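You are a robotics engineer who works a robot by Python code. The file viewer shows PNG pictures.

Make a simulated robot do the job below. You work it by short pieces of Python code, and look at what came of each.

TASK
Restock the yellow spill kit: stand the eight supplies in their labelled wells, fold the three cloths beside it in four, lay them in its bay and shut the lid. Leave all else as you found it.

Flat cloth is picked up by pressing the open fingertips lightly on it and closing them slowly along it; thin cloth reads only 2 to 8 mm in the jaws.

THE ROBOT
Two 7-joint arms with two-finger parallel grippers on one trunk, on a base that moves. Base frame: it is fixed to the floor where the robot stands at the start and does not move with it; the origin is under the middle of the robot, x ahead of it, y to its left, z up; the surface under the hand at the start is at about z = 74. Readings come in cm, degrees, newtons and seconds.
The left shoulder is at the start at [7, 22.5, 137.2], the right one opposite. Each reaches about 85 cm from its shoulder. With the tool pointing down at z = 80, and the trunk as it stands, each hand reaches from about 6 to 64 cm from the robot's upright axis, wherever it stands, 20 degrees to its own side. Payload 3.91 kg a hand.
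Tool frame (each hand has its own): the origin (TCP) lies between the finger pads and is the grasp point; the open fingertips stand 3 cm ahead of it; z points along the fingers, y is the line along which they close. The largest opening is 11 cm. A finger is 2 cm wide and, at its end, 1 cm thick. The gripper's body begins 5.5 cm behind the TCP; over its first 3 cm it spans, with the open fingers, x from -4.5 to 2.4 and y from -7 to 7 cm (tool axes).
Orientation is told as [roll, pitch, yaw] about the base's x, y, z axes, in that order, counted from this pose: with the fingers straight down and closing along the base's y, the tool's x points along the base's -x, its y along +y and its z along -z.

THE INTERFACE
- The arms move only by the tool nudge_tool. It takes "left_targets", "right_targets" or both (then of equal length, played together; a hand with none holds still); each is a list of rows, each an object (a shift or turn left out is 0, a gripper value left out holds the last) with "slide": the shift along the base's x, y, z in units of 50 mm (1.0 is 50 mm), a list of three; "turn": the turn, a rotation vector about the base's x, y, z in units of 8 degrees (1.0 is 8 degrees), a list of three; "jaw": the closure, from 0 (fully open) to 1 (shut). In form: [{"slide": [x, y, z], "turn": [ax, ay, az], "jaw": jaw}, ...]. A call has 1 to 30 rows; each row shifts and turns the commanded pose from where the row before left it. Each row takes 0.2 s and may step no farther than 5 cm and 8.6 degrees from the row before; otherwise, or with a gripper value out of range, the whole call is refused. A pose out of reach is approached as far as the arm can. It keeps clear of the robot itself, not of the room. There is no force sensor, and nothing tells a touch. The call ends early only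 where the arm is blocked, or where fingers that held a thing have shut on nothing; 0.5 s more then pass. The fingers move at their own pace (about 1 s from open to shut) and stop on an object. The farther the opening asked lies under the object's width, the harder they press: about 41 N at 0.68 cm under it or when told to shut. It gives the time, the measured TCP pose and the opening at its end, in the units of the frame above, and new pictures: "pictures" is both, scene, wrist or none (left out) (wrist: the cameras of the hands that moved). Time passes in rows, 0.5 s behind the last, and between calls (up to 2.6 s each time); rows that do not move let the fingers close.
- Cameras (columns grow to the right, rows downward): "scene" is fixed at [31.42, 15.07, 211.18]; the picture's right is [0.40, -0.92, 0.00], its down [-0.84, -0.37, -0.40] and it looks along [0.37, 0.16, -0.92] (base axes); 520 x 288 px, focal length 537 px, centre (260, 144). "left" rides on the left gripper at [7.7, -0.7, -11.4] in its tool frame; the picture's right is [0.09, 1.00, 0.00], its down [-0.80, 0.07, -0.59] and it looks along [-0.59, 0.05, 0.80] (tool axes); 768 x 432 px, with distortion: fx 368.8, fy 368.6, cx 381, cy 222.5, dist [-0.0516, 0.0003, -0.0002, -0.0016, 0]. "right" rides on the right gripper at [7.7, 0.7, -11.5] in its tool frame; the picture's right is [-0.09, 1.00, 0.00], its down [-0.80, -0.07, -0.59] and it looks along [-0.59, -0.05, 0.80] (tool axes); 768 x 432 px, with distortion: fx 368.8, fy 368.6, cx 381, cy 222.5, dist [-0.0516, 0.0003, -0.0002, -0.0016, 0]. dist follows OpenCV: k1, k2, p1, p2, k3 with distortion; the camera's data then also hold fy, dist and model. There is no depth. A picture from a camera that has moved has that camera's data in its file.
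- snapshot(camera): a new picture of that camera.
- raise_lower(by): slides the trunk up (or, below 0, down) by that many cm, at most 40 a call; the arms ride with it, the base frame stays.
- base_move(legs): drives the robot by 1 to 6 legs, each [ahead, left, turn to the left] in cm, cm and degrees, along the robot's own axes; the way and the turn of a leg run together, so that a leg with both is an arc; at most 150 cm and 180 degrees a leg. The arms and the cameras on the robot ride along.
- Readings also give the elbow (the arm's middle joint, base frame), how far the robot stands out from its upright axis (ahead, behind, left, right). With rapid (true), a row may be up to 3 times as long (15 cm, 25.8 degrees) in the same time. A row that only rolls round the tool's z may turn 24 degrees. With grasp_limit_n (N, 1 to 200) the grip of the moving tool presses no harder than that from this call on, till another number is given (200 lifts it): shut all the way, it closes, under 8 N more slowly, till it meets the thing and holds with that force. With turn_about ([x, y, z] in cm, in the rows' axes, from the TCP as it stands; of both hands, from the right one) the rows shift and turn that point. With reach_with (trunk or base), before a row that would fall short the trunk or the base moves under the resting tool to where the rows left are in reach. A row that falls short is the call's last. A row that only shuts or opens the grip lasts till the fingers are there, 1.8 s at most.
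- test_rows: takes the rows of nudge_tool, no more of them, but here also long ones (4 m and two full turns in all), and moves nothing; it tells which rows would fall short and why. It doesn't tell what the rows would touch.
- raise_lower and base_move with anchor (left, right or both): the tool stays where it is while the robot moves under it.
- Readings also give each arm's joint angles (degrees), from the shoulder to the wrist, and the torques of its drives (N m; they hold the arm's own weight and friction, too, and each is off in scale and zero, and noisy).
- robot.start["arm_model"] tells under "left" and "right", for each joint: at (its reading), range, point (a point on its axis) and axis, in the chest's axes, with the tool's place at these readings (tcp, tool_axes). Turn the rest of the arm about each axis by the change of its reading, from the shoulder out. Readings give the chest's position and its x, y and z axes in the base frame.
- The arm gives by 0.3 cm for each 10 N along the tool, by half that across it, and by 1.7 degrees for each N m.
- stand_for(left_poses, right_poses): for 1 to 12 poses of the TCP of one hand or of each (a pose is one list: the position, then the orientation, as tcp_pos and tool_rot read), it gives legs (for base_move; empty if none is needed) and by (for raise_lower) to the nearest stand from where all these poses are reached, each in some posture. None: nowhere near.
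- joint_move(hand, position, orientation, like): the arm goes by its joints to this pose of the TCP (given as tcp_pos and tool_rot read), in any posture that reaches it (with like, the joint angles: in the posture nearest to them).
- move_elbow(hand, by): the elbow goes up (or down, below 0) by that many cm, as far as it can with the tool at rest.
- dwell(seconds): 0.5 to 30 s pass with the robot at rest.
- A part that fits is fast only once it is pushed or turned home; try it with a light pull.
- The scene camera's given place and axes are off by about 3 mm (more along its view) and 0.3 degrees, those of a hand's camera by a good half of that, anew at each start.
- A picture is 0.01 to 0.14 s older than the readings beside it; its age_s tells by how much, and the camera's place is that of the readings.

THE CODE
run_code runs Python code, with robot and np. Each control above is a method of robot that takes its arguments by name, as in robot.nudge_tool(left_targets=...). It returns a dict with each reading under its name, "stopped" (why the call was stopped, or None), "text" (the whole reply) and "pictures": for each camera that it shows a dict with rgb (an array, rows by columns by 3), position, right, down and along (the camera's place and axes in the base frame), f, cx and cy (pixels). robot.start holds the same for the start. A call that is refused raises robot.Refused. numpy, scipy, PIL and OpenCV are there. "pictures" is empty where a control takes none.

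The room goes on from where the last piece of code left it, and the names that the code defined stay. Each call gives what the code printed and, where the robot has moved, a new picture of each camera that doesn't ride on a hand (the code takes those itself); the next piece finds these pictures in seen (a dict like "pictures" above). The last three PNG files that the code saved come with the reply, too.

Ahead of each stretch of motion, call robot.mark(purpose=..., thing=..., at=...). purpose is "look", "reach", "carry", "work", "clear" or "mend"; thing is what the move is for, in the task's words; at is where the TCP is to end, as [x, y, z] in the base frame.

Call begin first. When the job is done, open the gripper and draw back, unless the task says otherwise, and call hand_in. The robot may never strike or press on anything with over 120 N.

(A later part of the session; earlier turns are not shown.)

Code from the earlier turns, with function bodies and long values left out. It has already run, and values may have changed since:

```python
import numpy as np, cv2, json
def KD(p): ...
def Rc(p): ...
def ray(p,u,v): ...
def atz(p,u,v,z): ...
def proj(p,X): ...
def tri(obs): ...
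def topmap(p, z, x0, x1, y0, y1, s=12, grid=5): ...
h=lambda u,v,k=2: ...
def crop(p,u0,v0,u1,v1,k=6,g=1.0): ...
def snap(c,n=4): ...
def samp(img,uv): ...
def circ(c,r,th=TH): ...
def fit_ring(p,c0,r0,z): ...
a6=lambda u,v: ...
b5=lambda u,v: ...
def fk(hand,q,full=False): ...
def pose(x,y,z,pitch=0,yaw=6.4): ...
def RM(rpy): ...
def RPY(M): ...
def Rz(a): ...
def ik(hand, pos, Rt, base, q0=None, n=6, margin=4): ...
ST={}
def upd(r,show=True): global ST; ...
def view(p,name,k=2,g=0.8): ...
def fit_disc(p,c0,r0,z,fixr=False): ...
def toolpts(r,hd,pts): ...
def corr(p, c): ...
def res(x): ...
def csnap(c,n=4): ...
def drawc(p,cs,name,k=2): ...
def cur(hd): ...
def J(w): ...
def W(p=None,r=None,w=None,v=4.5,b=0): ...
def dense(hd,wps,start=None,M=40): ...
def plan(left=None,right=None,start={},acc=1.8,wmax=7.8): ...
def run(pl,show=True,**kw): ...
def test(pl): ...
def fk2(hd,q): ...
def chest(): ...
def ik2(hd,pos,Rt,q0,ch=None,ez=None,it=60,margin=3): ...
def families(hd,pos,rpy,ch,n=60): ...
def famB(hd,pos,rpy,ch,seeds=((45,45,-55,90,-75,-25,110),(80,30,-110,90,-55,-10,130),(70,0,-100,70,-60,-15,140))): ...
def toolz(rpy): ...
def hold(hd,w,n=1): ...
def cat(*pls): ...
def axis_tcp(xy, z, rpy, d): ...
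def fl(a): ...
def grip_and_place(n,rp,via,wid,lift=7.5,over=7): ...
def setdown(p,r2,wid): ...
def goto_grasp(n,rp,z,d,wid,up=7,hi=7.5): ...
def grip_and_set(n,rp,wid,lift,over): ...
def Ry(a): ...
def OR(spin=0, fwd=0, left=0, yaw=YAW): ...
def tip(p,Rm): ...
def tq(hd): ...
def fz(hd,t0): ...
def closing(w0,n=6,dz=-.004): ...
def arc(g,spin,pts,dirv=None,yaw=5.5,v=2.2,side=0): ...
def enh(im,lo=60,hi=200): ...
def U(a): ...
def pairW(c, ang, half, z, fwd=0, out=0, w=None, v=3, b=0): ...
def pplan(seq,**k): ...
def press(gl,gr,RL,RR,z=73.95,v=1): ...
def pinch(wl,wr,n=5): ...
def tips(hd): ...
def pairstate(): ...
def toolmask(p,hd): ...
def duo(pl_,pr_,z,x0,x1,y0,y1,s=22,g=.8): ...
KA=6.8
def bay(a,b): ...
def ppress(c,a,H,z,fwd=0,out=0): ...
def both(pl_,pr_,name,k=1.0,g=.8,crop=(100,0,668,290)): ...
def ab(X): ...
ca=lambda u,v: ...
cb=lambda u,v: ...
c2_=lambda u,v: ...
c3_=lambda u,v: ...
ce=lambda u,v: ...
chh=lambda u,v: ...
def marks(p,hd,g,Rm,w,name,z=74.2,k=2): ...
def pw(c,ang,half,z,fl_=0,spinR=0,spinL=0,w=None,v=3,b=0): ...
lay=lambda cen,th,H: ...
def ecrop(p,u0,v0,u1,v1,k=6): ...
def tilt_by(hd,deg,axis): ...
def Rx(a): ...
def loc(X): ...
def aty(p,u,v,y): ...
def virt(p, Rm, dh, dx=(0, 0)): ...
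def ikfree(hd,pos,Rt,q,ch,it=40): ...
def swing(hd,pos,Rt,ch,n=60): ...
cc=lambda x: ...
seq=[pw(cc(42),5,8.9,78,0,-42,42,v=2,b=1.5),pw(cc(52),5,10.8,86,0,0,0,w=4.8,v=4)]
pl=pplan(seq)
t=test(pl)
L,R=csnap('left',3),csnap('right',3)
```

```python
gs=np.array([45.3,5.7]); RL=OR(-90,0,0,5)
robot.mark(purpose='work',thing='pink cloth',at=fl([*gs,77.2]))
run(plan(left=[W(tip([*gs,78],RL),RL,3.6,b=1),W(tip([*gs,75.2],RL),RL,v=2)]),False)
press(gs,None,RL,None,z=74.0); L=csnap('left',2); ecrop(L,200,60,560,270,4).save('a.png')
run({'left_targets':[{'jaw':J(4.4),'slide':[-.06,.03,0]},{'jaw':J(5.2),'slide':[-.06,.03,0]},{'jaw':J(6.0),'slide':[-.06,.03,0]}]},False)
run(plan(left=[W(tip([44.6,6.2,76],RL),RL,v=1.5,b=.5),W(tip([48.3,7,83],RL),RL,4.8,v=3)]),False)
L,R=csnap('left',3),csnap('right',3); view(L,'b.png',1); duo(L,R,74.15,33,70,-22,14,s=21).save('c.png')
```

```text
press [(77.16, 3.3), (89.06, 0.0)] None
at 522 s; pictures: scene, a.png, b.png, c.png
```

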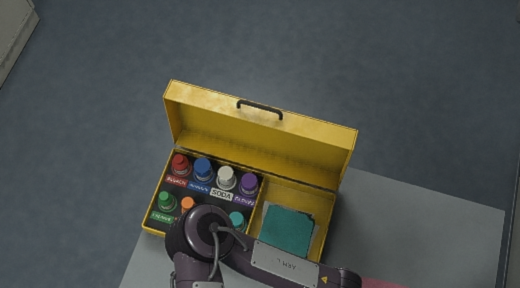

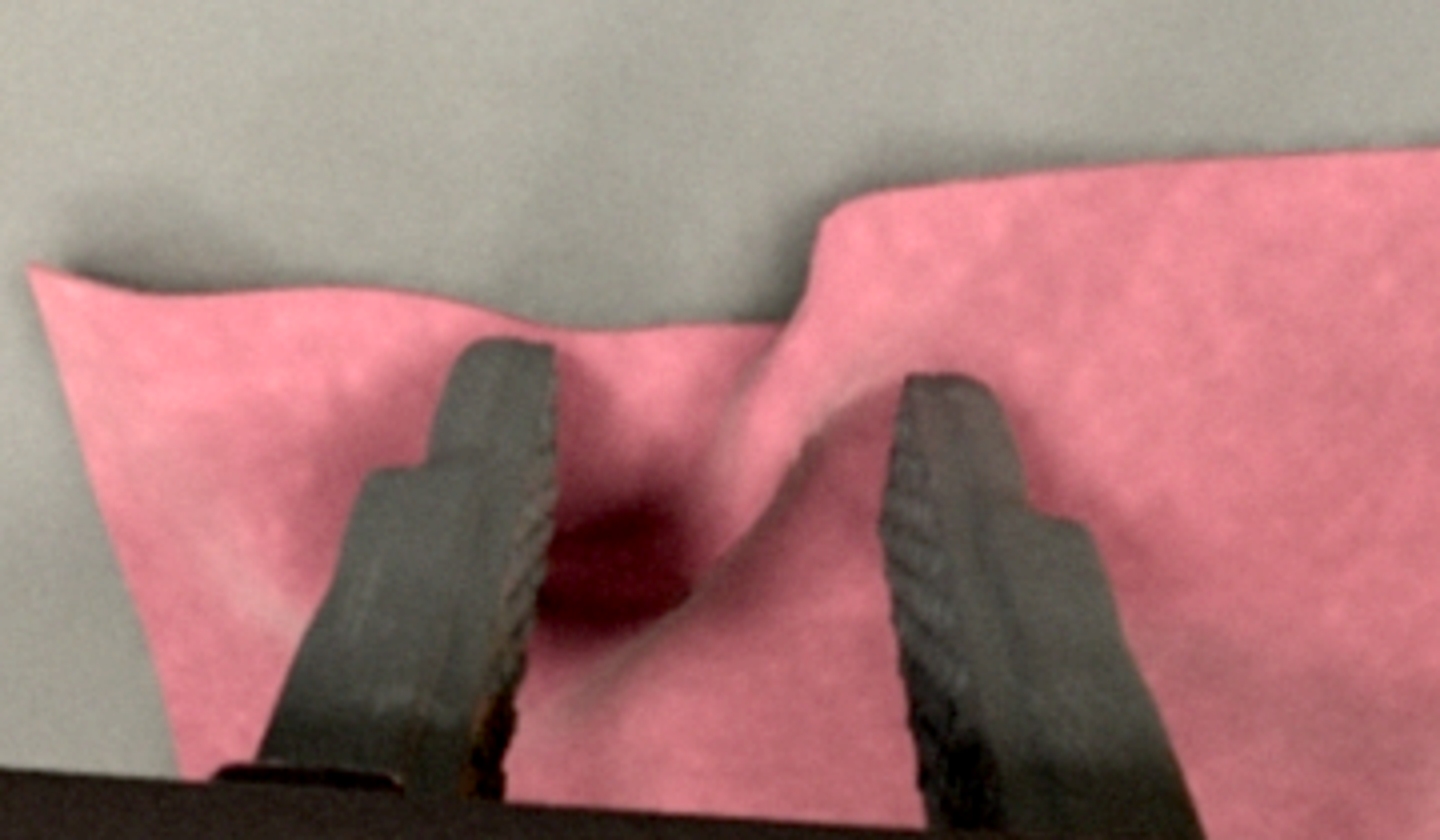

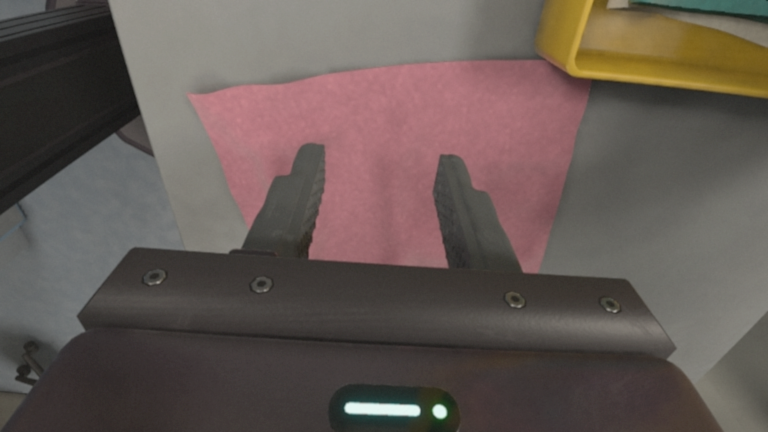

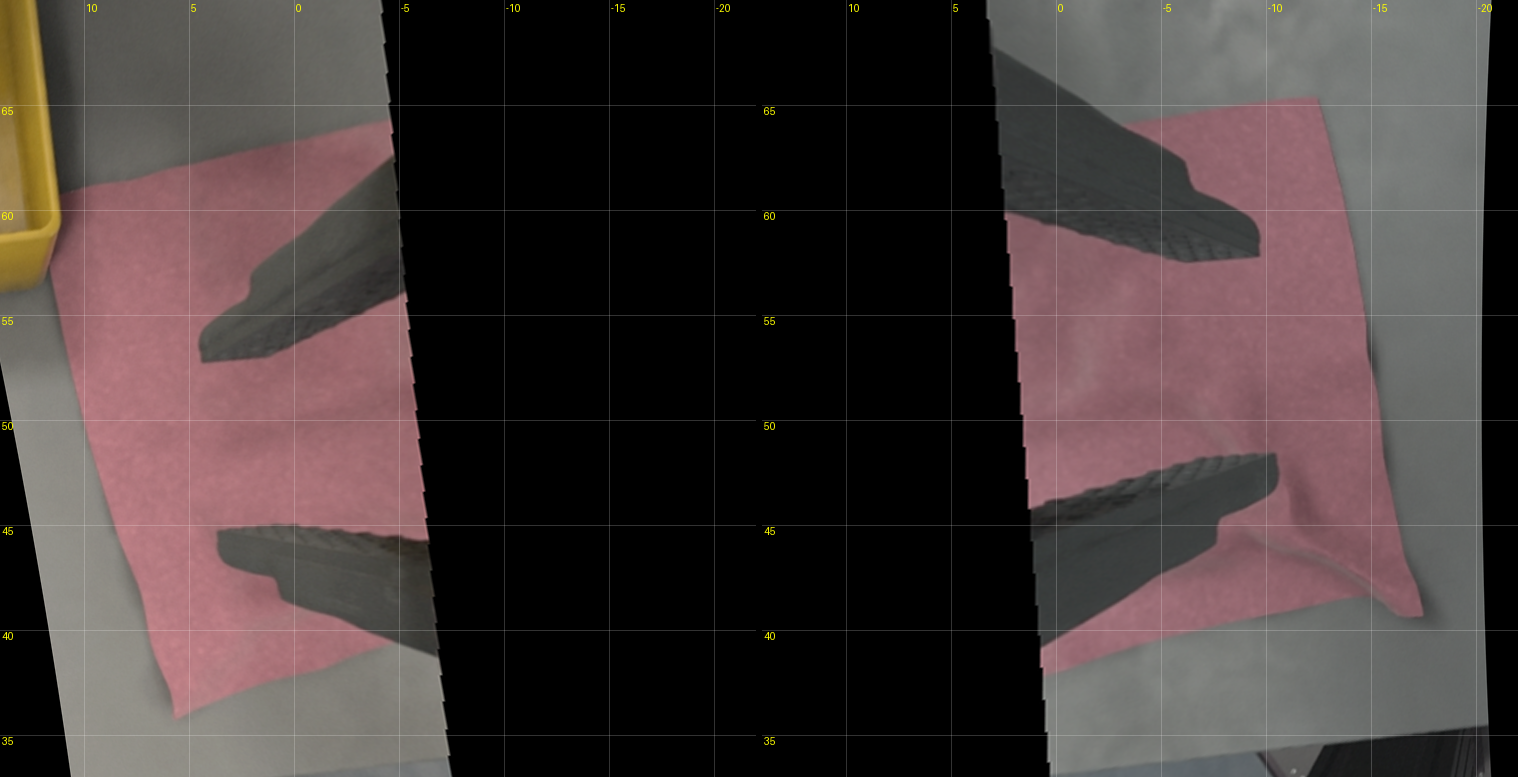

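```python
gl=np.array([48.46,7.7]);gr=np.array([52.64,-13.05]); cm=(gl+gr)/2; am=11.4; hm=np.linalg.norm(gl-gr)/2
cen=np.array([55.,-8.0]);th=45;u=U(th)
t=test(pplan([pairW(cm,am,hm,74),pairW(cm,am,hm,86,b=3),pairW(cen-u*6.5,th,hm,88.5)]+lay(cen,th,hm)+[pairW(cen+u*8.0,th,hm,77.5,-6)])); assert 'every row' in t
robot.mark(purpose='work',thing='pink cloth',at=fl([*gl,77.2]))
run(pplan([pairW(cm,am,hm,78,w=4.9,b=1),pairW(cm,am,hm,75.2,v=2)]),False)
ppress(cm,am,hm,73.88); pinch(4.9,4.9,6)
both(csnap('left',2),csnap('right',2),'a.png')
```

```text
26 rows: every row is in reach
press [(array([48.51,  7.75, 74.18]), 7.0), (array([ 52.64, -13.07,  74.16]), 7.7)] None
pinch 0.2 0.24 4.7 None
at 529 s; pictures: scene, a.png
```

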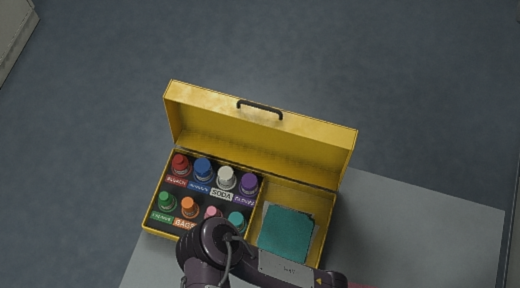

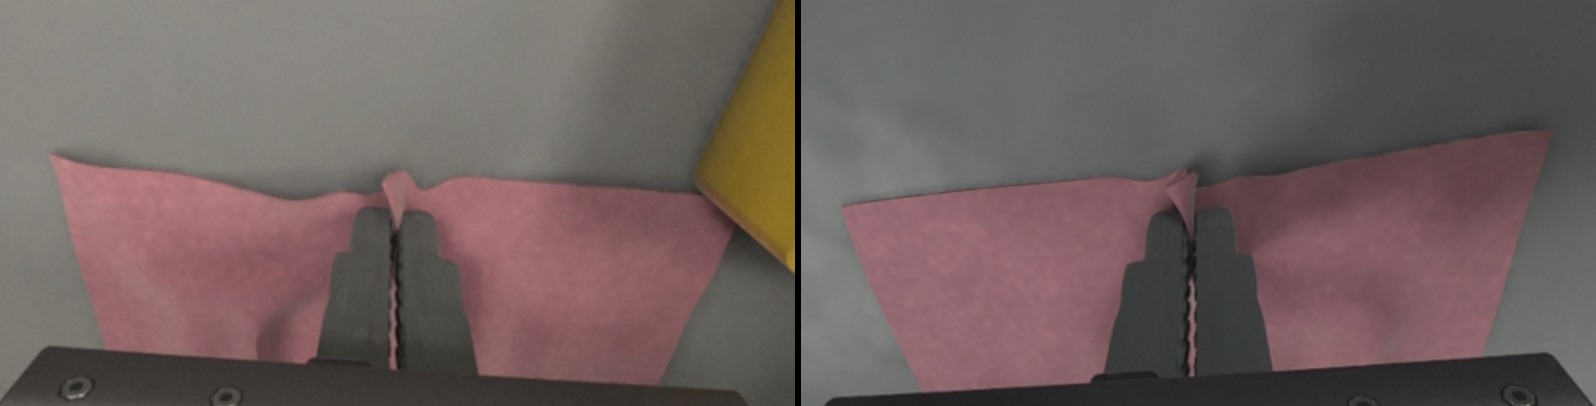

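```python
H=hm+.3
robot.mark(purpose='work',thing='pink cloth',at=fl([*(cen+u*6.6+U(th+90)*H),77.9]))
pl=pplan([pairW(cm,am,hm,74.6,w=0,v=.5),pairW(cm+[-.2,-.8],am,H,80,v=2,b=1),pairW(cm+[-.3,-3],am+3,H,88,v=2.5,b=2),pairW(cen-u*6.5,th,H,89)]); t=test(pl); assert 'every row' in t
run(pl,False); print(ST['left_opening'],ST['right_opening']); both(csnap('left',2),csnap('right',2),'a.png')
```

```text
13 rows: every row is in reach
0.2 0.24
at 532 s; pictures: scene, a.png
```

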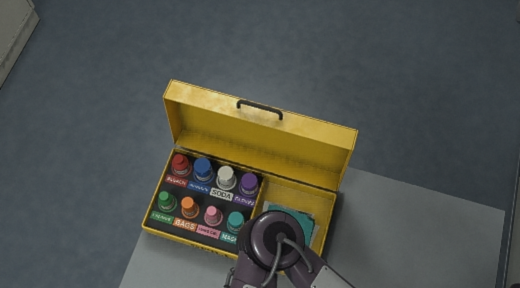

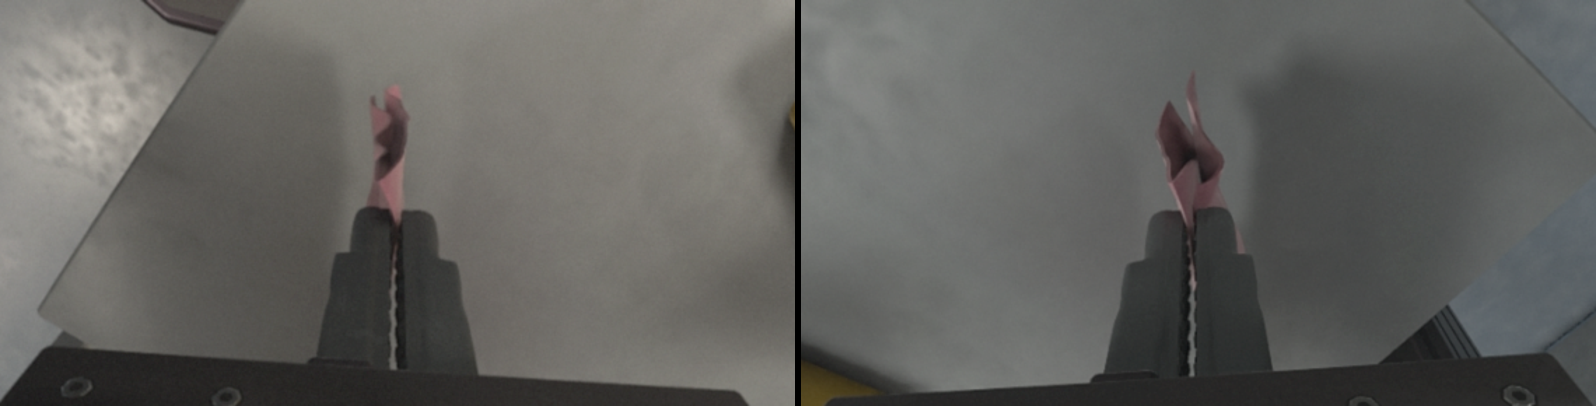

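```python
seq=lay(cen,th,H); out=[pairW(cen+u*7.9,th,H,77.5,-6,v=1.5,b=1),pairW(cen+u*4,th-12,H-1,84,0,v=3)]
t=test(pplan(seq+out)); assert 'every row' in t
run(pplan(seq),False); run({'left_targets':[{'jaw':J(2.2)}],'right_targets':[{'jaw':J(2.2)}]},False)
robot.mark(purpose='clear',thing='pink cloth',at=fl([*(cen+u*4+U(th+78)*(H-1)),87]))
run(pplan(out),False)
Ls,Rs=csnap('left',3),csnap('right',3); view(Ls,'b.png',1);view(Rs,'c.png',1); duo(Ls,Rs,74.3,38,72,-25,9).save('a.png')
```

```text
16 rows: every row is in reach
at 539 s; pictures: scene, b.png, c.png, a.png
```

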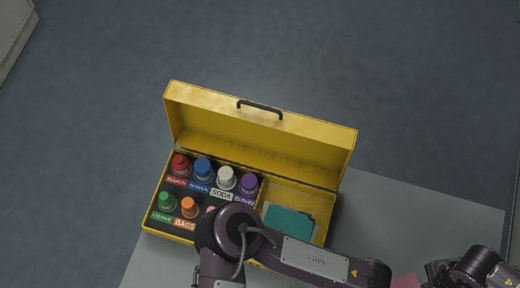

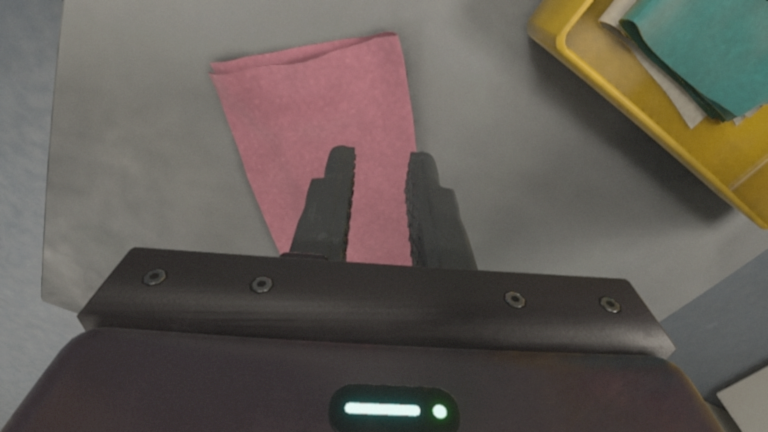

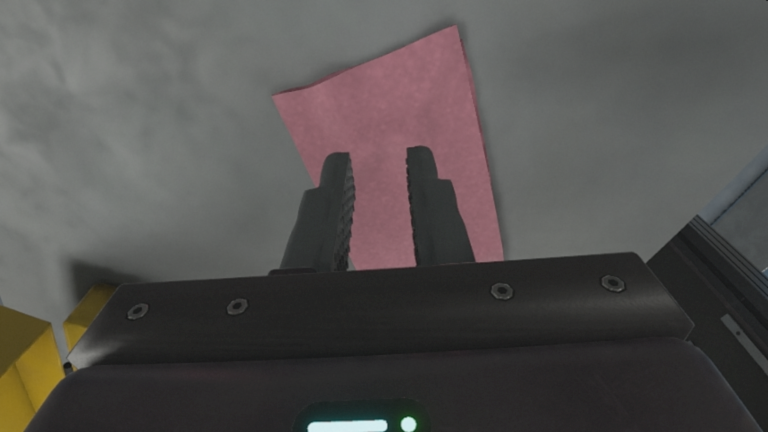

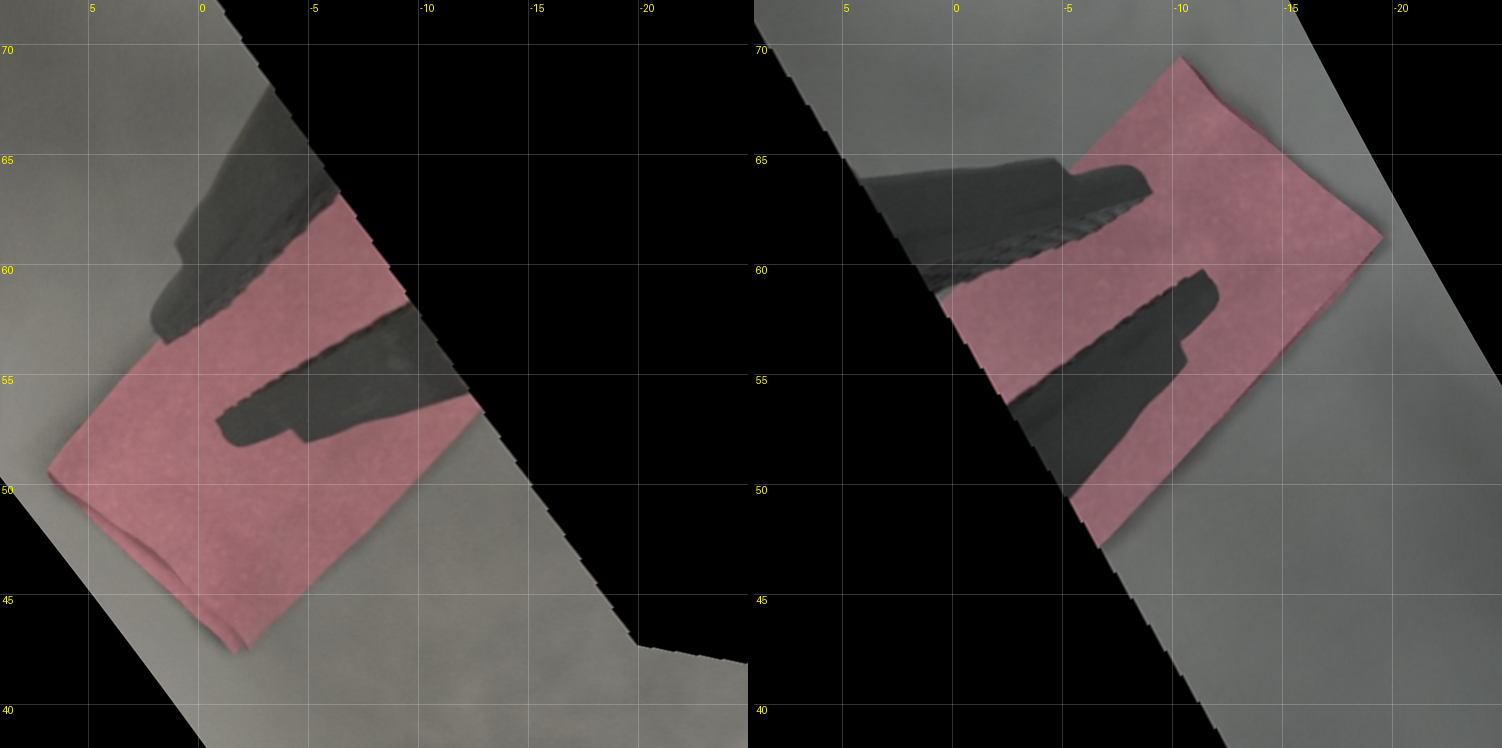

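```python
sp=np.array([60.25,-1.55]); op=np.array([51.65,-10.95]); d=(sp-op); wd=np.linalg.norm(d); d/=wd; a2=np.degrees(np.arctan2(d[1],d[0]))-90
pl_,pr_=sp-d*1.5,op+d*2.45; c2=(pl_+pr_)/2; H2=np.linalg.norm(pl_-pr_)/2; print(wd,a2,c2,H2)
robot.mark(purpose='work',thing='pink cloth',at=fl([*pl_,77.2]))
seq=[pairW(c2+[1,.5],-5,7.3,81.5,0,3,5.8,v=4,b=3),pairW(c2,a2,H2,78,0,4.5,b=1.5),pairW(c2,a2,H2,75.3,0,4.5,v=1.5)]
t=test(pplan(seq+[pairW(c2,a2,H2,74,0,4),pairW(c2,a2,H2,89,0,9),pairW(c2+[0,4],KA,H2,93.5,12,10)])); assert 'every row' in t
run(pplan(seq),False); ppress(c2,a2,H2,74.0,0,4.5)
L,R=csnap('left',2),csnap('right',2); both(L,R,'a.png')
pinch(5.8,5.8,7)
L,R=csnap('left',2),csnap('right',2); both(L,R,'b.png')
```

```text
12.740486646906389 -42.45519562018691 [56.27 -5.9 ] 4.395243323453196
27 rows: every row is in reach
press [(array([59.29, -2.64, 74.26]), 6.0), (array([53.28, -9.08, 74.33]), 5.7)] None
pinch 0.34 0.37 4.6 None
at 548 s; pictures: scene, a.png, b.png
```

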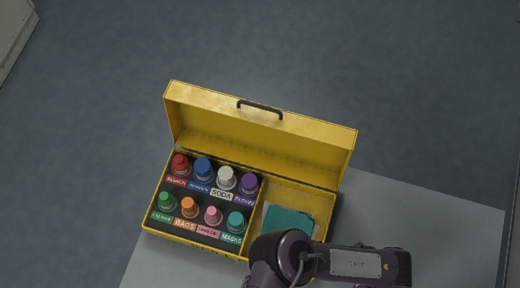

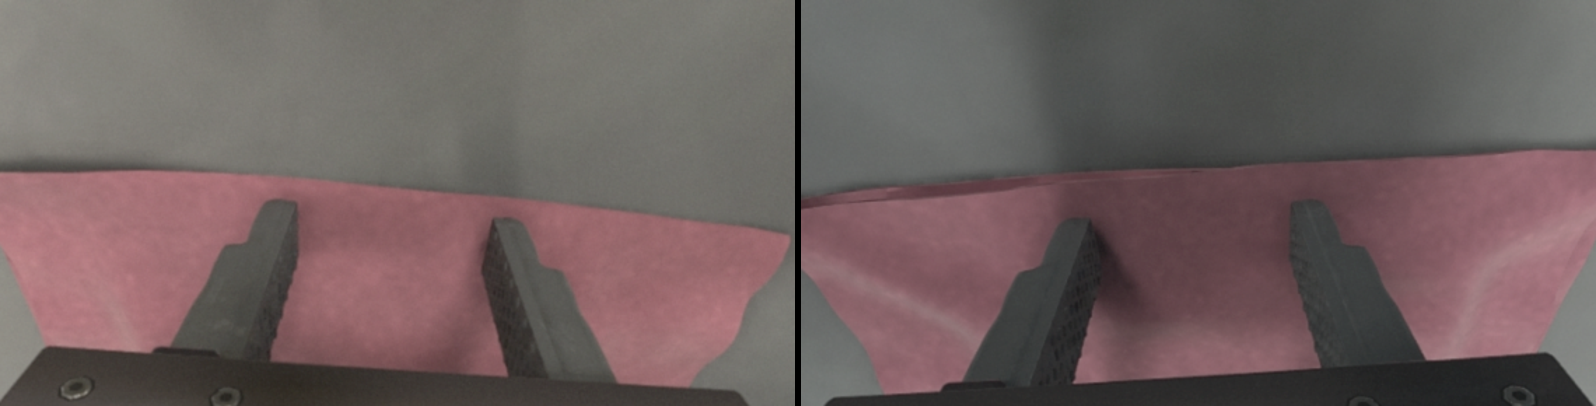

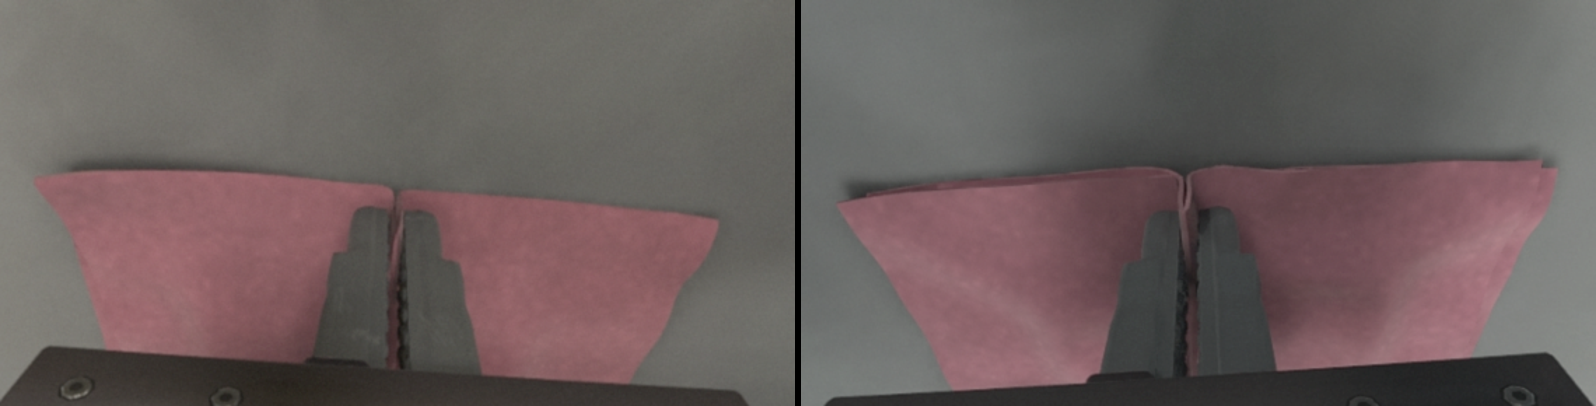

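```python
robot.mark(purpose='carry',thing='pink cloth',at=fl([*bay(6,9.5),80]))
pl=pplan([pairW(c2,a2,H2,74.7,0,4.5,0,v=.5),pairW(c2,a2,H2+.05,80,0,6,v=2,b=1),pairW(c2,a2,H2+.1,89,0,9,v=3,b=3),pairW(c2+[0,1.5],(a2+KA)/2,H2+.1,92.5,5,10,v=3,b=2),pairW(c2+[2,4],KA,H2+.1,93.5,12,10,v=3)]); t=test(pl); assert 'every row' in t
run(pl,False); print(ST['left_opening'],ST['right_opening'])
L,R=csnap('left',1),csnap('right',1); both(L,R,'a.png',k=1.5,crop=(200,0,560,290))
```

```text
15 rows: every row is in reach
0.34 0.37
at 552 s; pictures: scene, a.png
```

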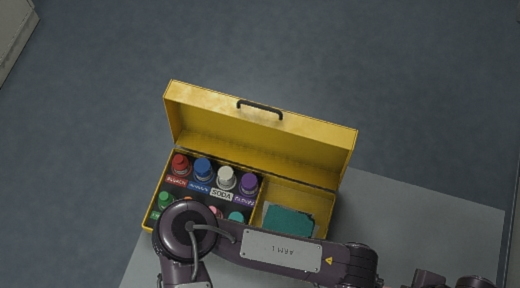

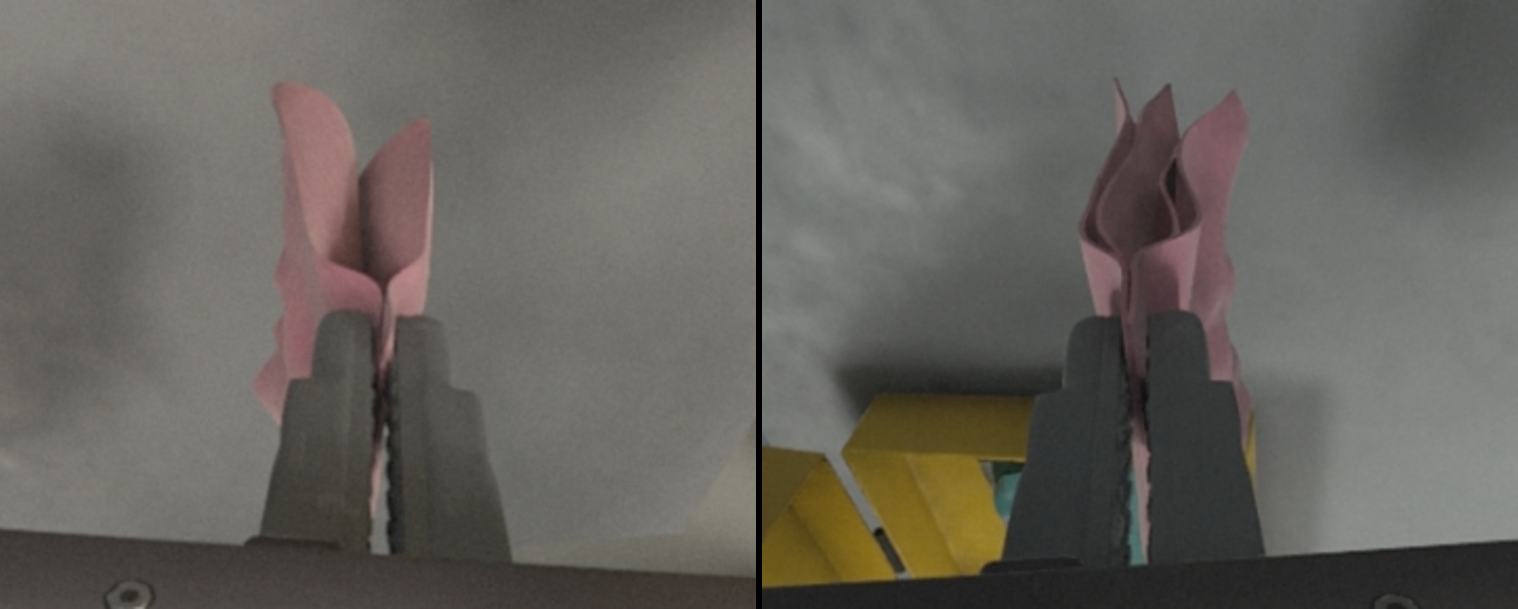

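```python
upd(robot.base_move(legs=[[-0.5,10,0]]),False); print(ST['robot x, y, heading'])
pl=pplan([pairW(bay(18,9.5),KA,H2+.1,92.5,22,10,v=3)]); t=test(pl); assert 'every row' in t
run(pl,False); Lt,Rt=csnap('left',2),csnap('right',2); view(Lt,'b.png');view(Rt,'c.png')
```

```text
[13.56, 4.04, 5.3]
9 rows: every row is in reach
at 558 s; pictures: scene, b.png, c.png
```

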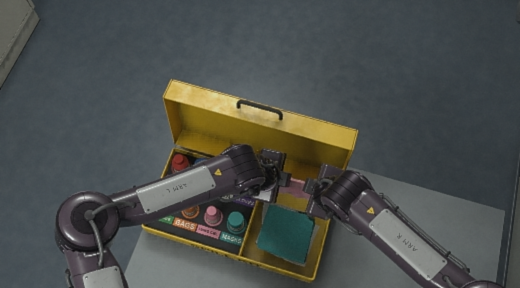

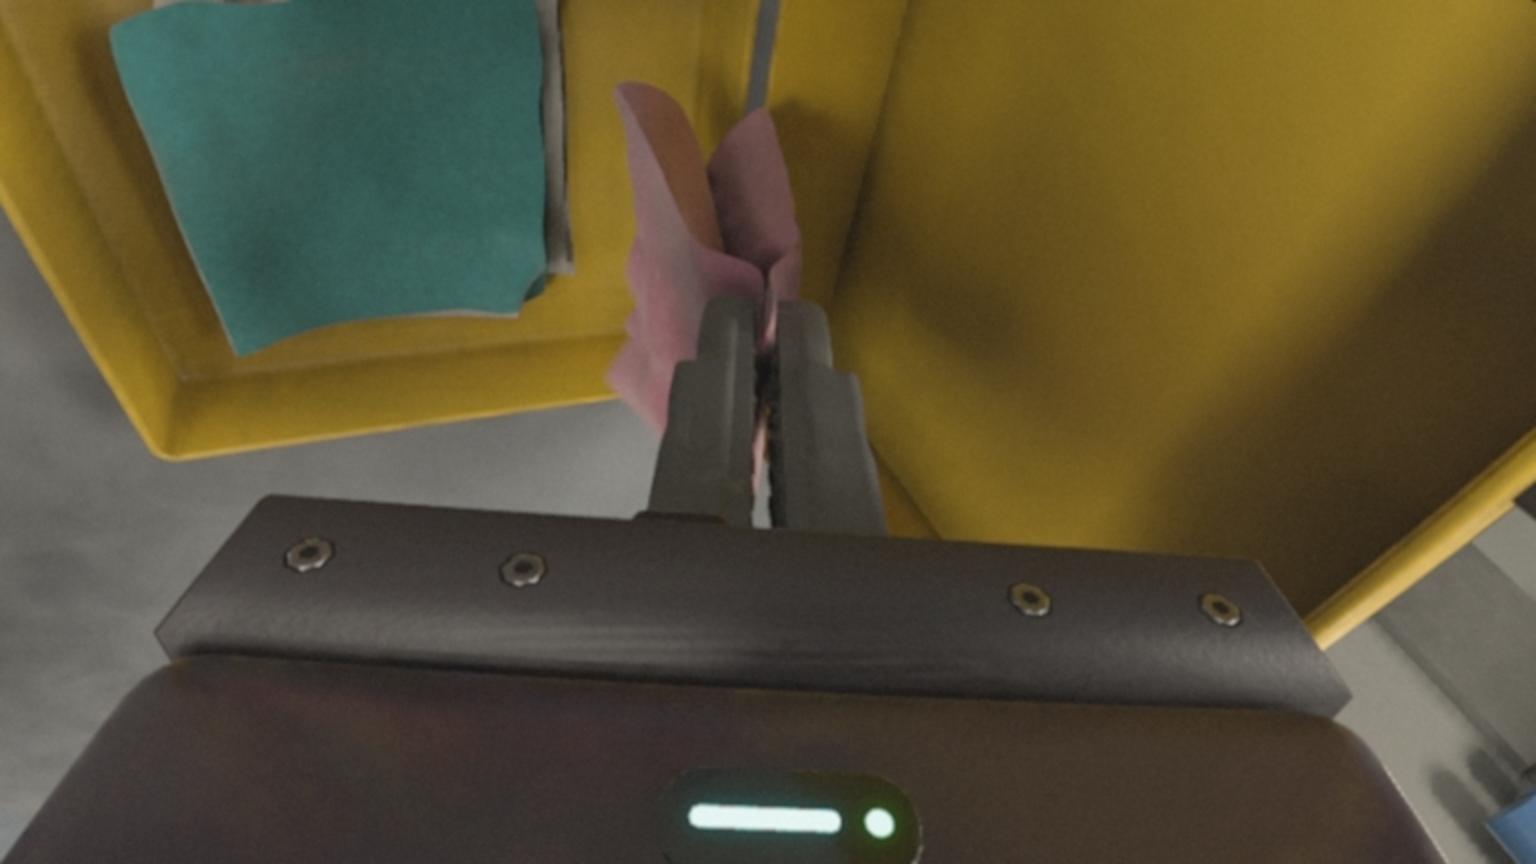

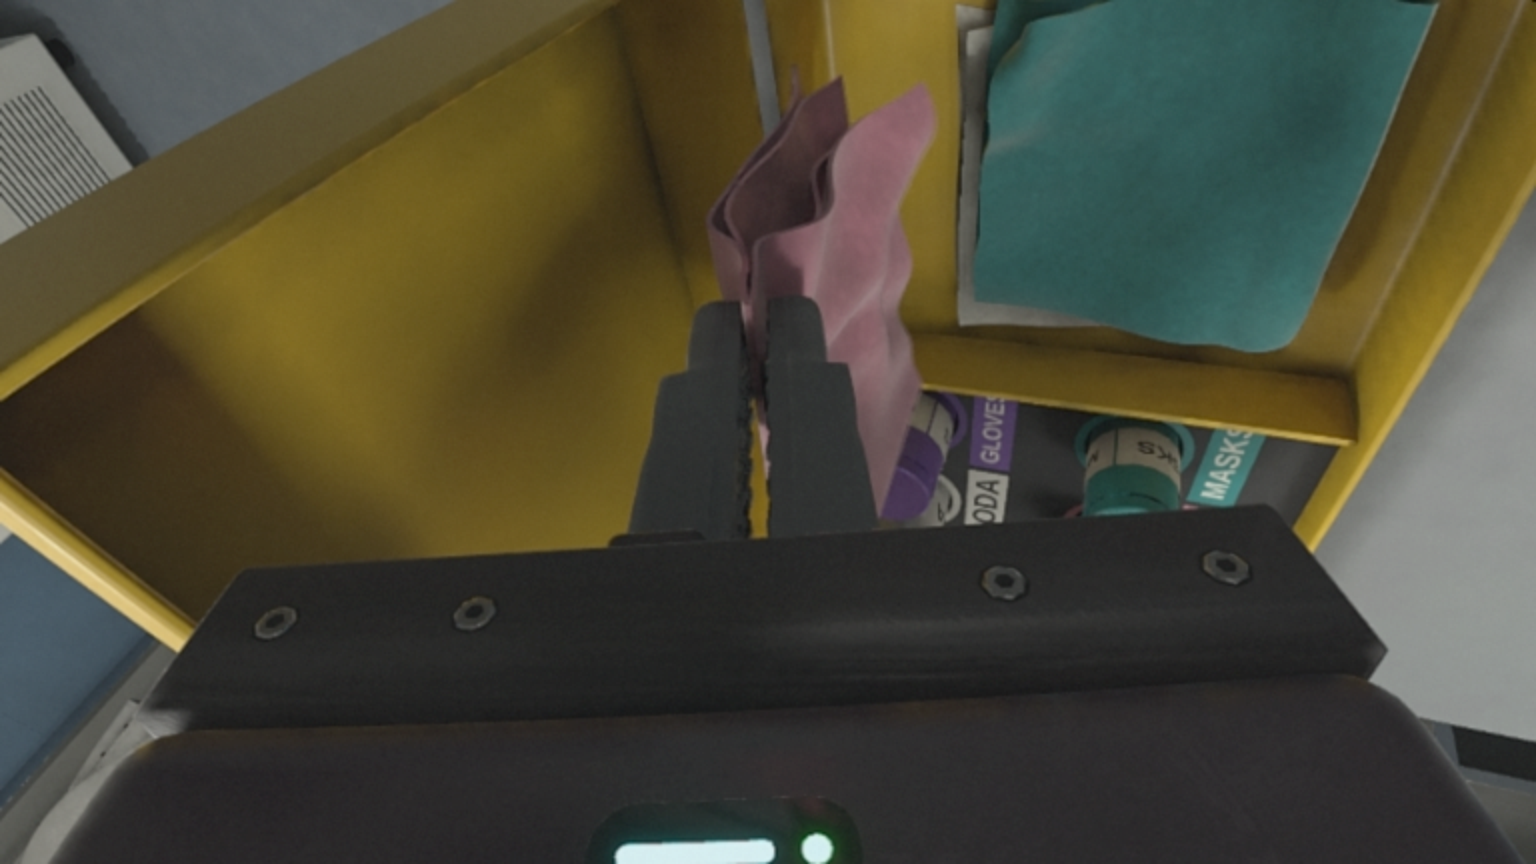

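```python
for nm,a_,b_ in(('teal nearL',(112,33),(1285,347)),('teal nearR',(240,355),(1437,5)),('pink nearL',(620,88),(920,386)),('pink nearR',(607,380),(925,85))):
    X,e_=tri([(Lt,*h(*a_)),(Rt,*h(*b_))]); print(nm,ab(X),e_)
for uv in [(548,190),(543,50),(520,312)]: print([ab(atz(Lt,*h(*uv),z)).round(1) for z in(75.5,76.5)])
```

```text
teal nearL [ 3.43 15.24 77.38] [array([-0.2,  0. ]), array([-0.1, -0. ])]
teal nearR [ 3.06  3.13 77.12] [array([-0.9,  0.3]), array([-1.4, -0.1])]
pink nearL [16.82 15.33 82.19] [array([-3.1, -0.2]), array([-2.3,  0.1])]
pink nearR [16.56  3.69 81.99] [array([-1.5, -0. ]), array([-2. ,  0.2])]
[array([15.7,  8.5, 75.5]), array([15.6,  9.1, 76.5])]
[array([15.8, 14. , 75.5]), array([15.6, 14.4, 76.5])]
[array([14.1,  2.6, 75.5]), array([14. ,  3.3, 76.5])]
at 558 s; pictures: none, as the robot has not moved
```

```python
B_=9.3; Hh=H2+.1
seq=[pairW(bay(19.7,B_),KA,Hh,89,28,10,v=2.5,b=1.5),pairW(bay(19.5,B_),KA,Hh,86.0,28,10,v=2,b=.8),pairW(bay(15.3,B_),KA,Hh,85.6,26,10,v=2,b=1.5),pairW(bay(11.2,B_),KA,Hh,83.5,24,10,v=2,b=2),pairW(bay(7.4,B_),KA,Hh+.05,79.0,21,9,v=2,b=1),pairW(bay(6.2,B_),KA,Hh+.05,77.4,19,9,v=1.5)]
pl=pplan(seq); t=test(pl); assert 'every row' in t
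run(pl,False); view(csnap('left',2),'b.png',1);view(csnap('right',2),'c.png')
```

```text
13 rows: every row is in reach
at 562 s; pictures: scene, b.png, c.png
```

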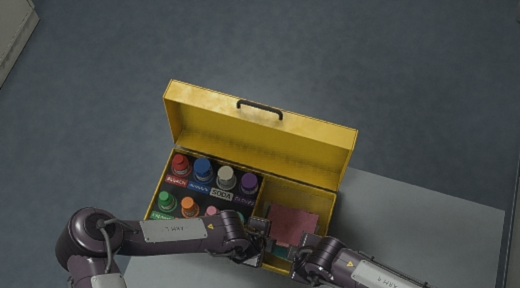

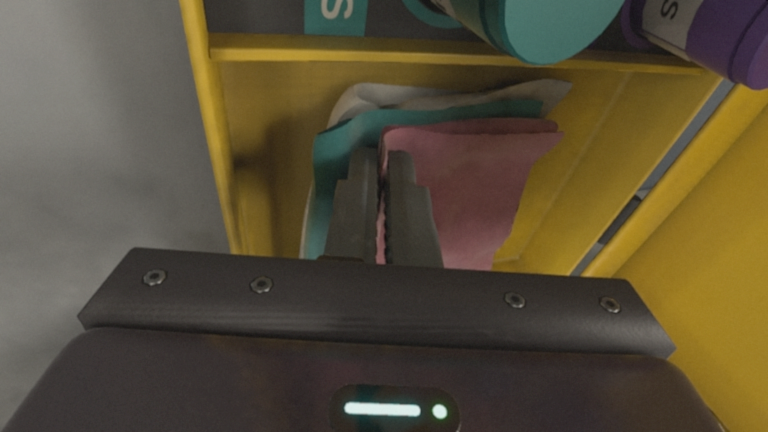

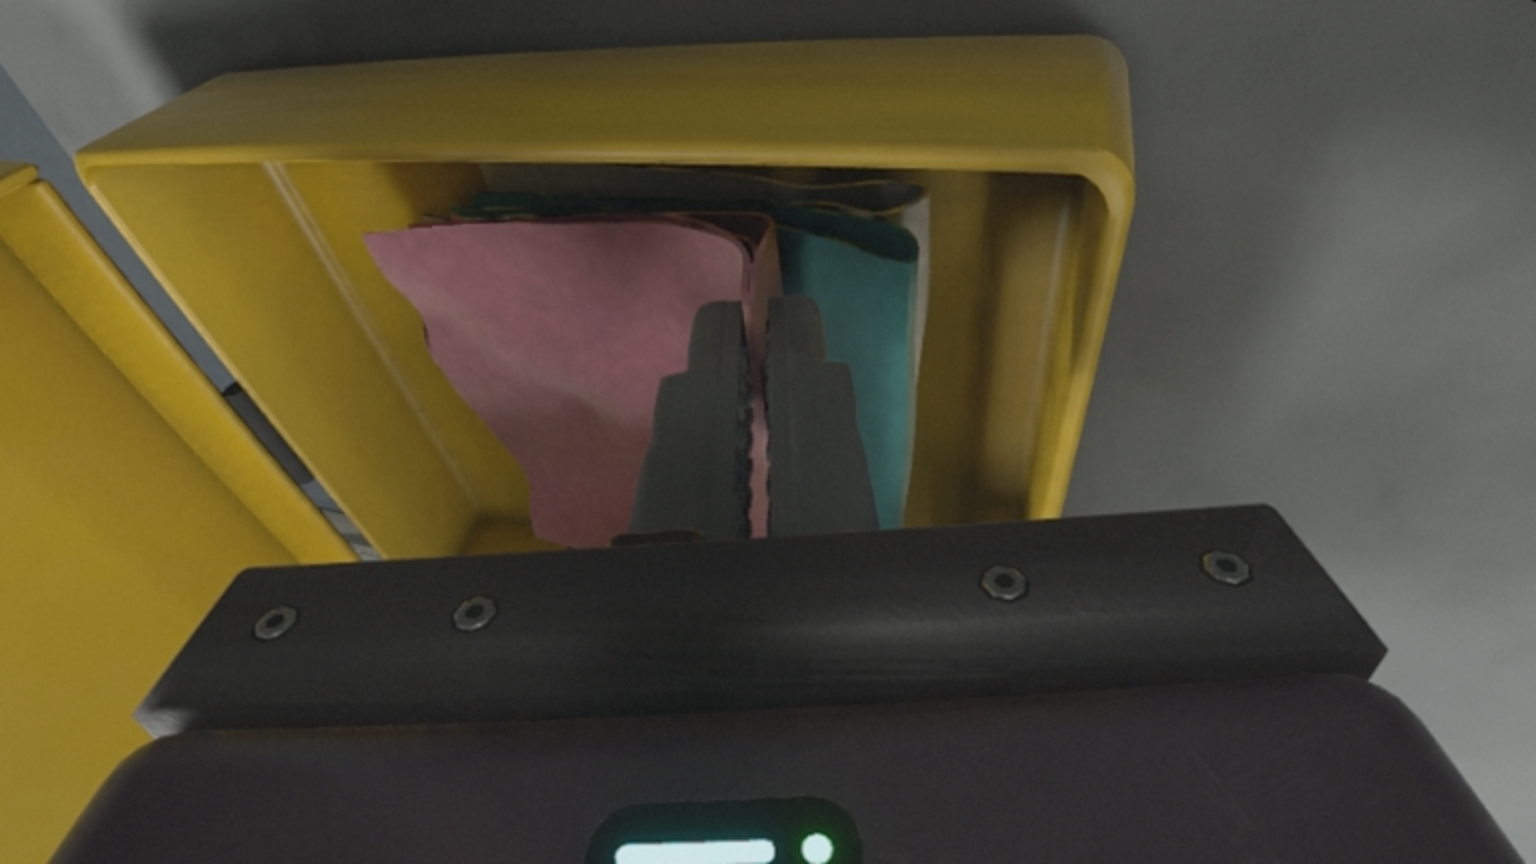

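```python
robot.mark(purpose='clear',thing='pink cloth',at=fl([*bay(7,B_-1),90]))
run({'left_targets':[{'jaw':J(2.0)}],'right_targets':[{'jaw':J(2.0)}]},False)
pl=pplan([pairW(bay(4.3,B_),KA,H2+.3,79.2,17,9,v=1.5,b=1),pairW(bay(7,B_-1),KA,8,88,5,3,v=3)]); t=test(pl); assert 'every row' in t
run(pl,False); Lk,Rk=csnap('left',3),csnap('right',3); view(Lk,'b.png');view(Rk,'c.png')
```

```text
7 rows: every row is in reach
at 566 s; pictures: scene, b.png, c.png
```

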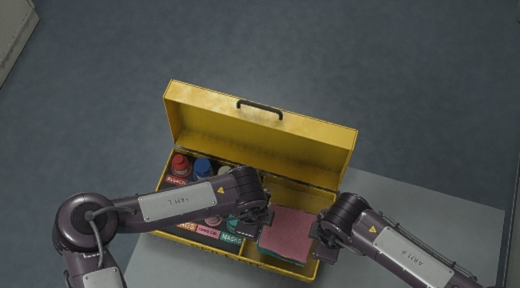

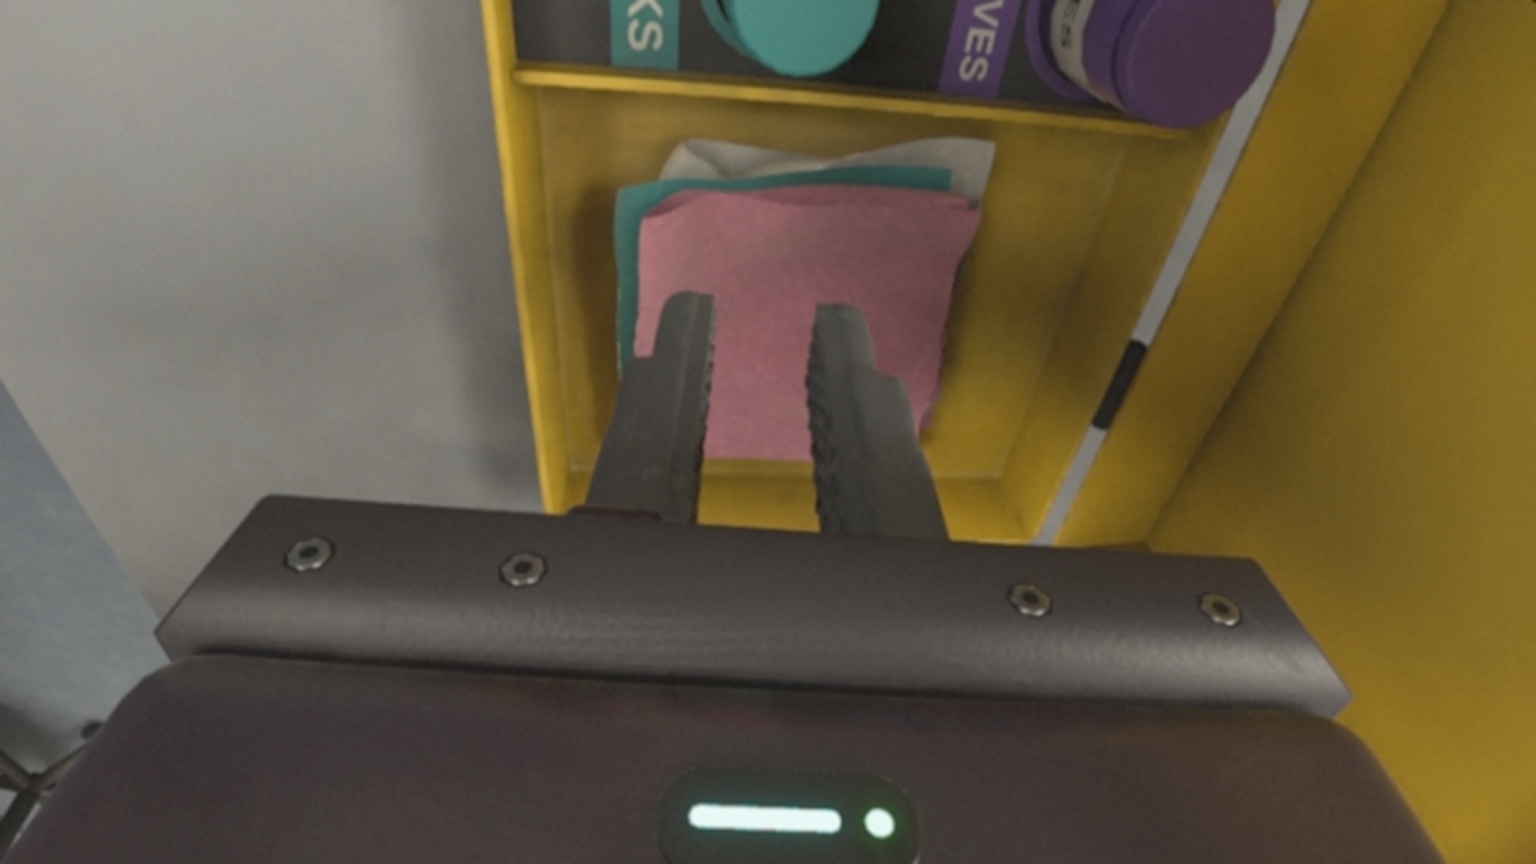

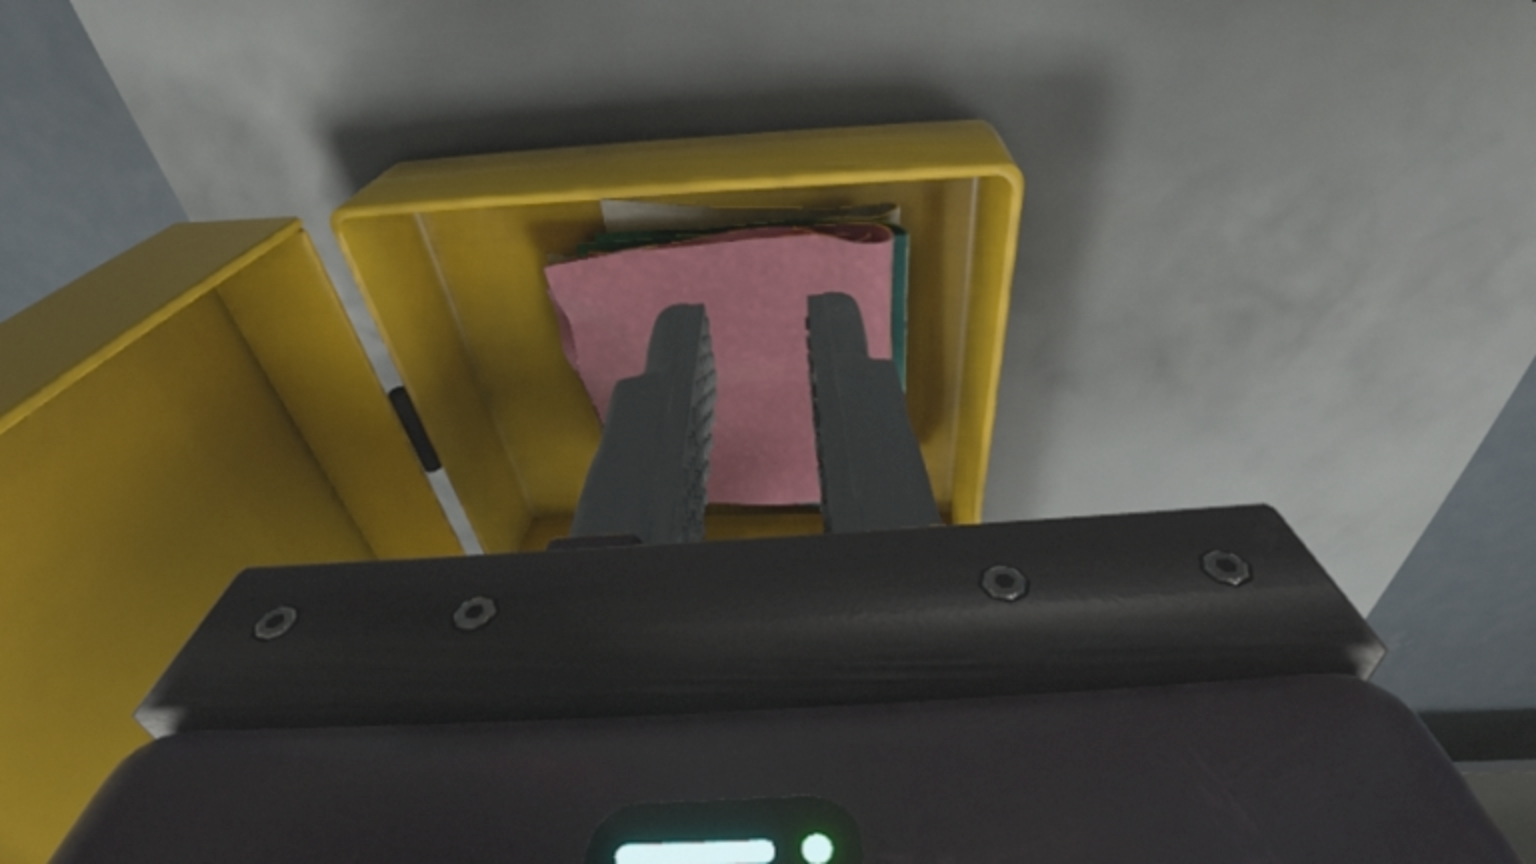

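```python
for a_,b_ in(((1138,342),(432,470)),((1100,428),(397,388)),((700,458),(835,238))):
    X,e_=tri([(Lk,*h(*a_)),(Rk,*h(*b_))]); print(ab(X),e_)
S=csnap('scene',5); ecrop(S,150,70,370,170,7).save('a.png')
```

```text
[22.87 11.27 79.15] [array([0.8, 0.3]), array([ 0.7, -0.3])]
[22.84  7.   79.12] [array([-0.9, -0.4]), array([-1. ,  0.4])]
[ 5.67  2.87 76.74] [array([-4.6, -0. ]), array([-5.8,  0.5])]
at 566 s; pictures: a.png
```

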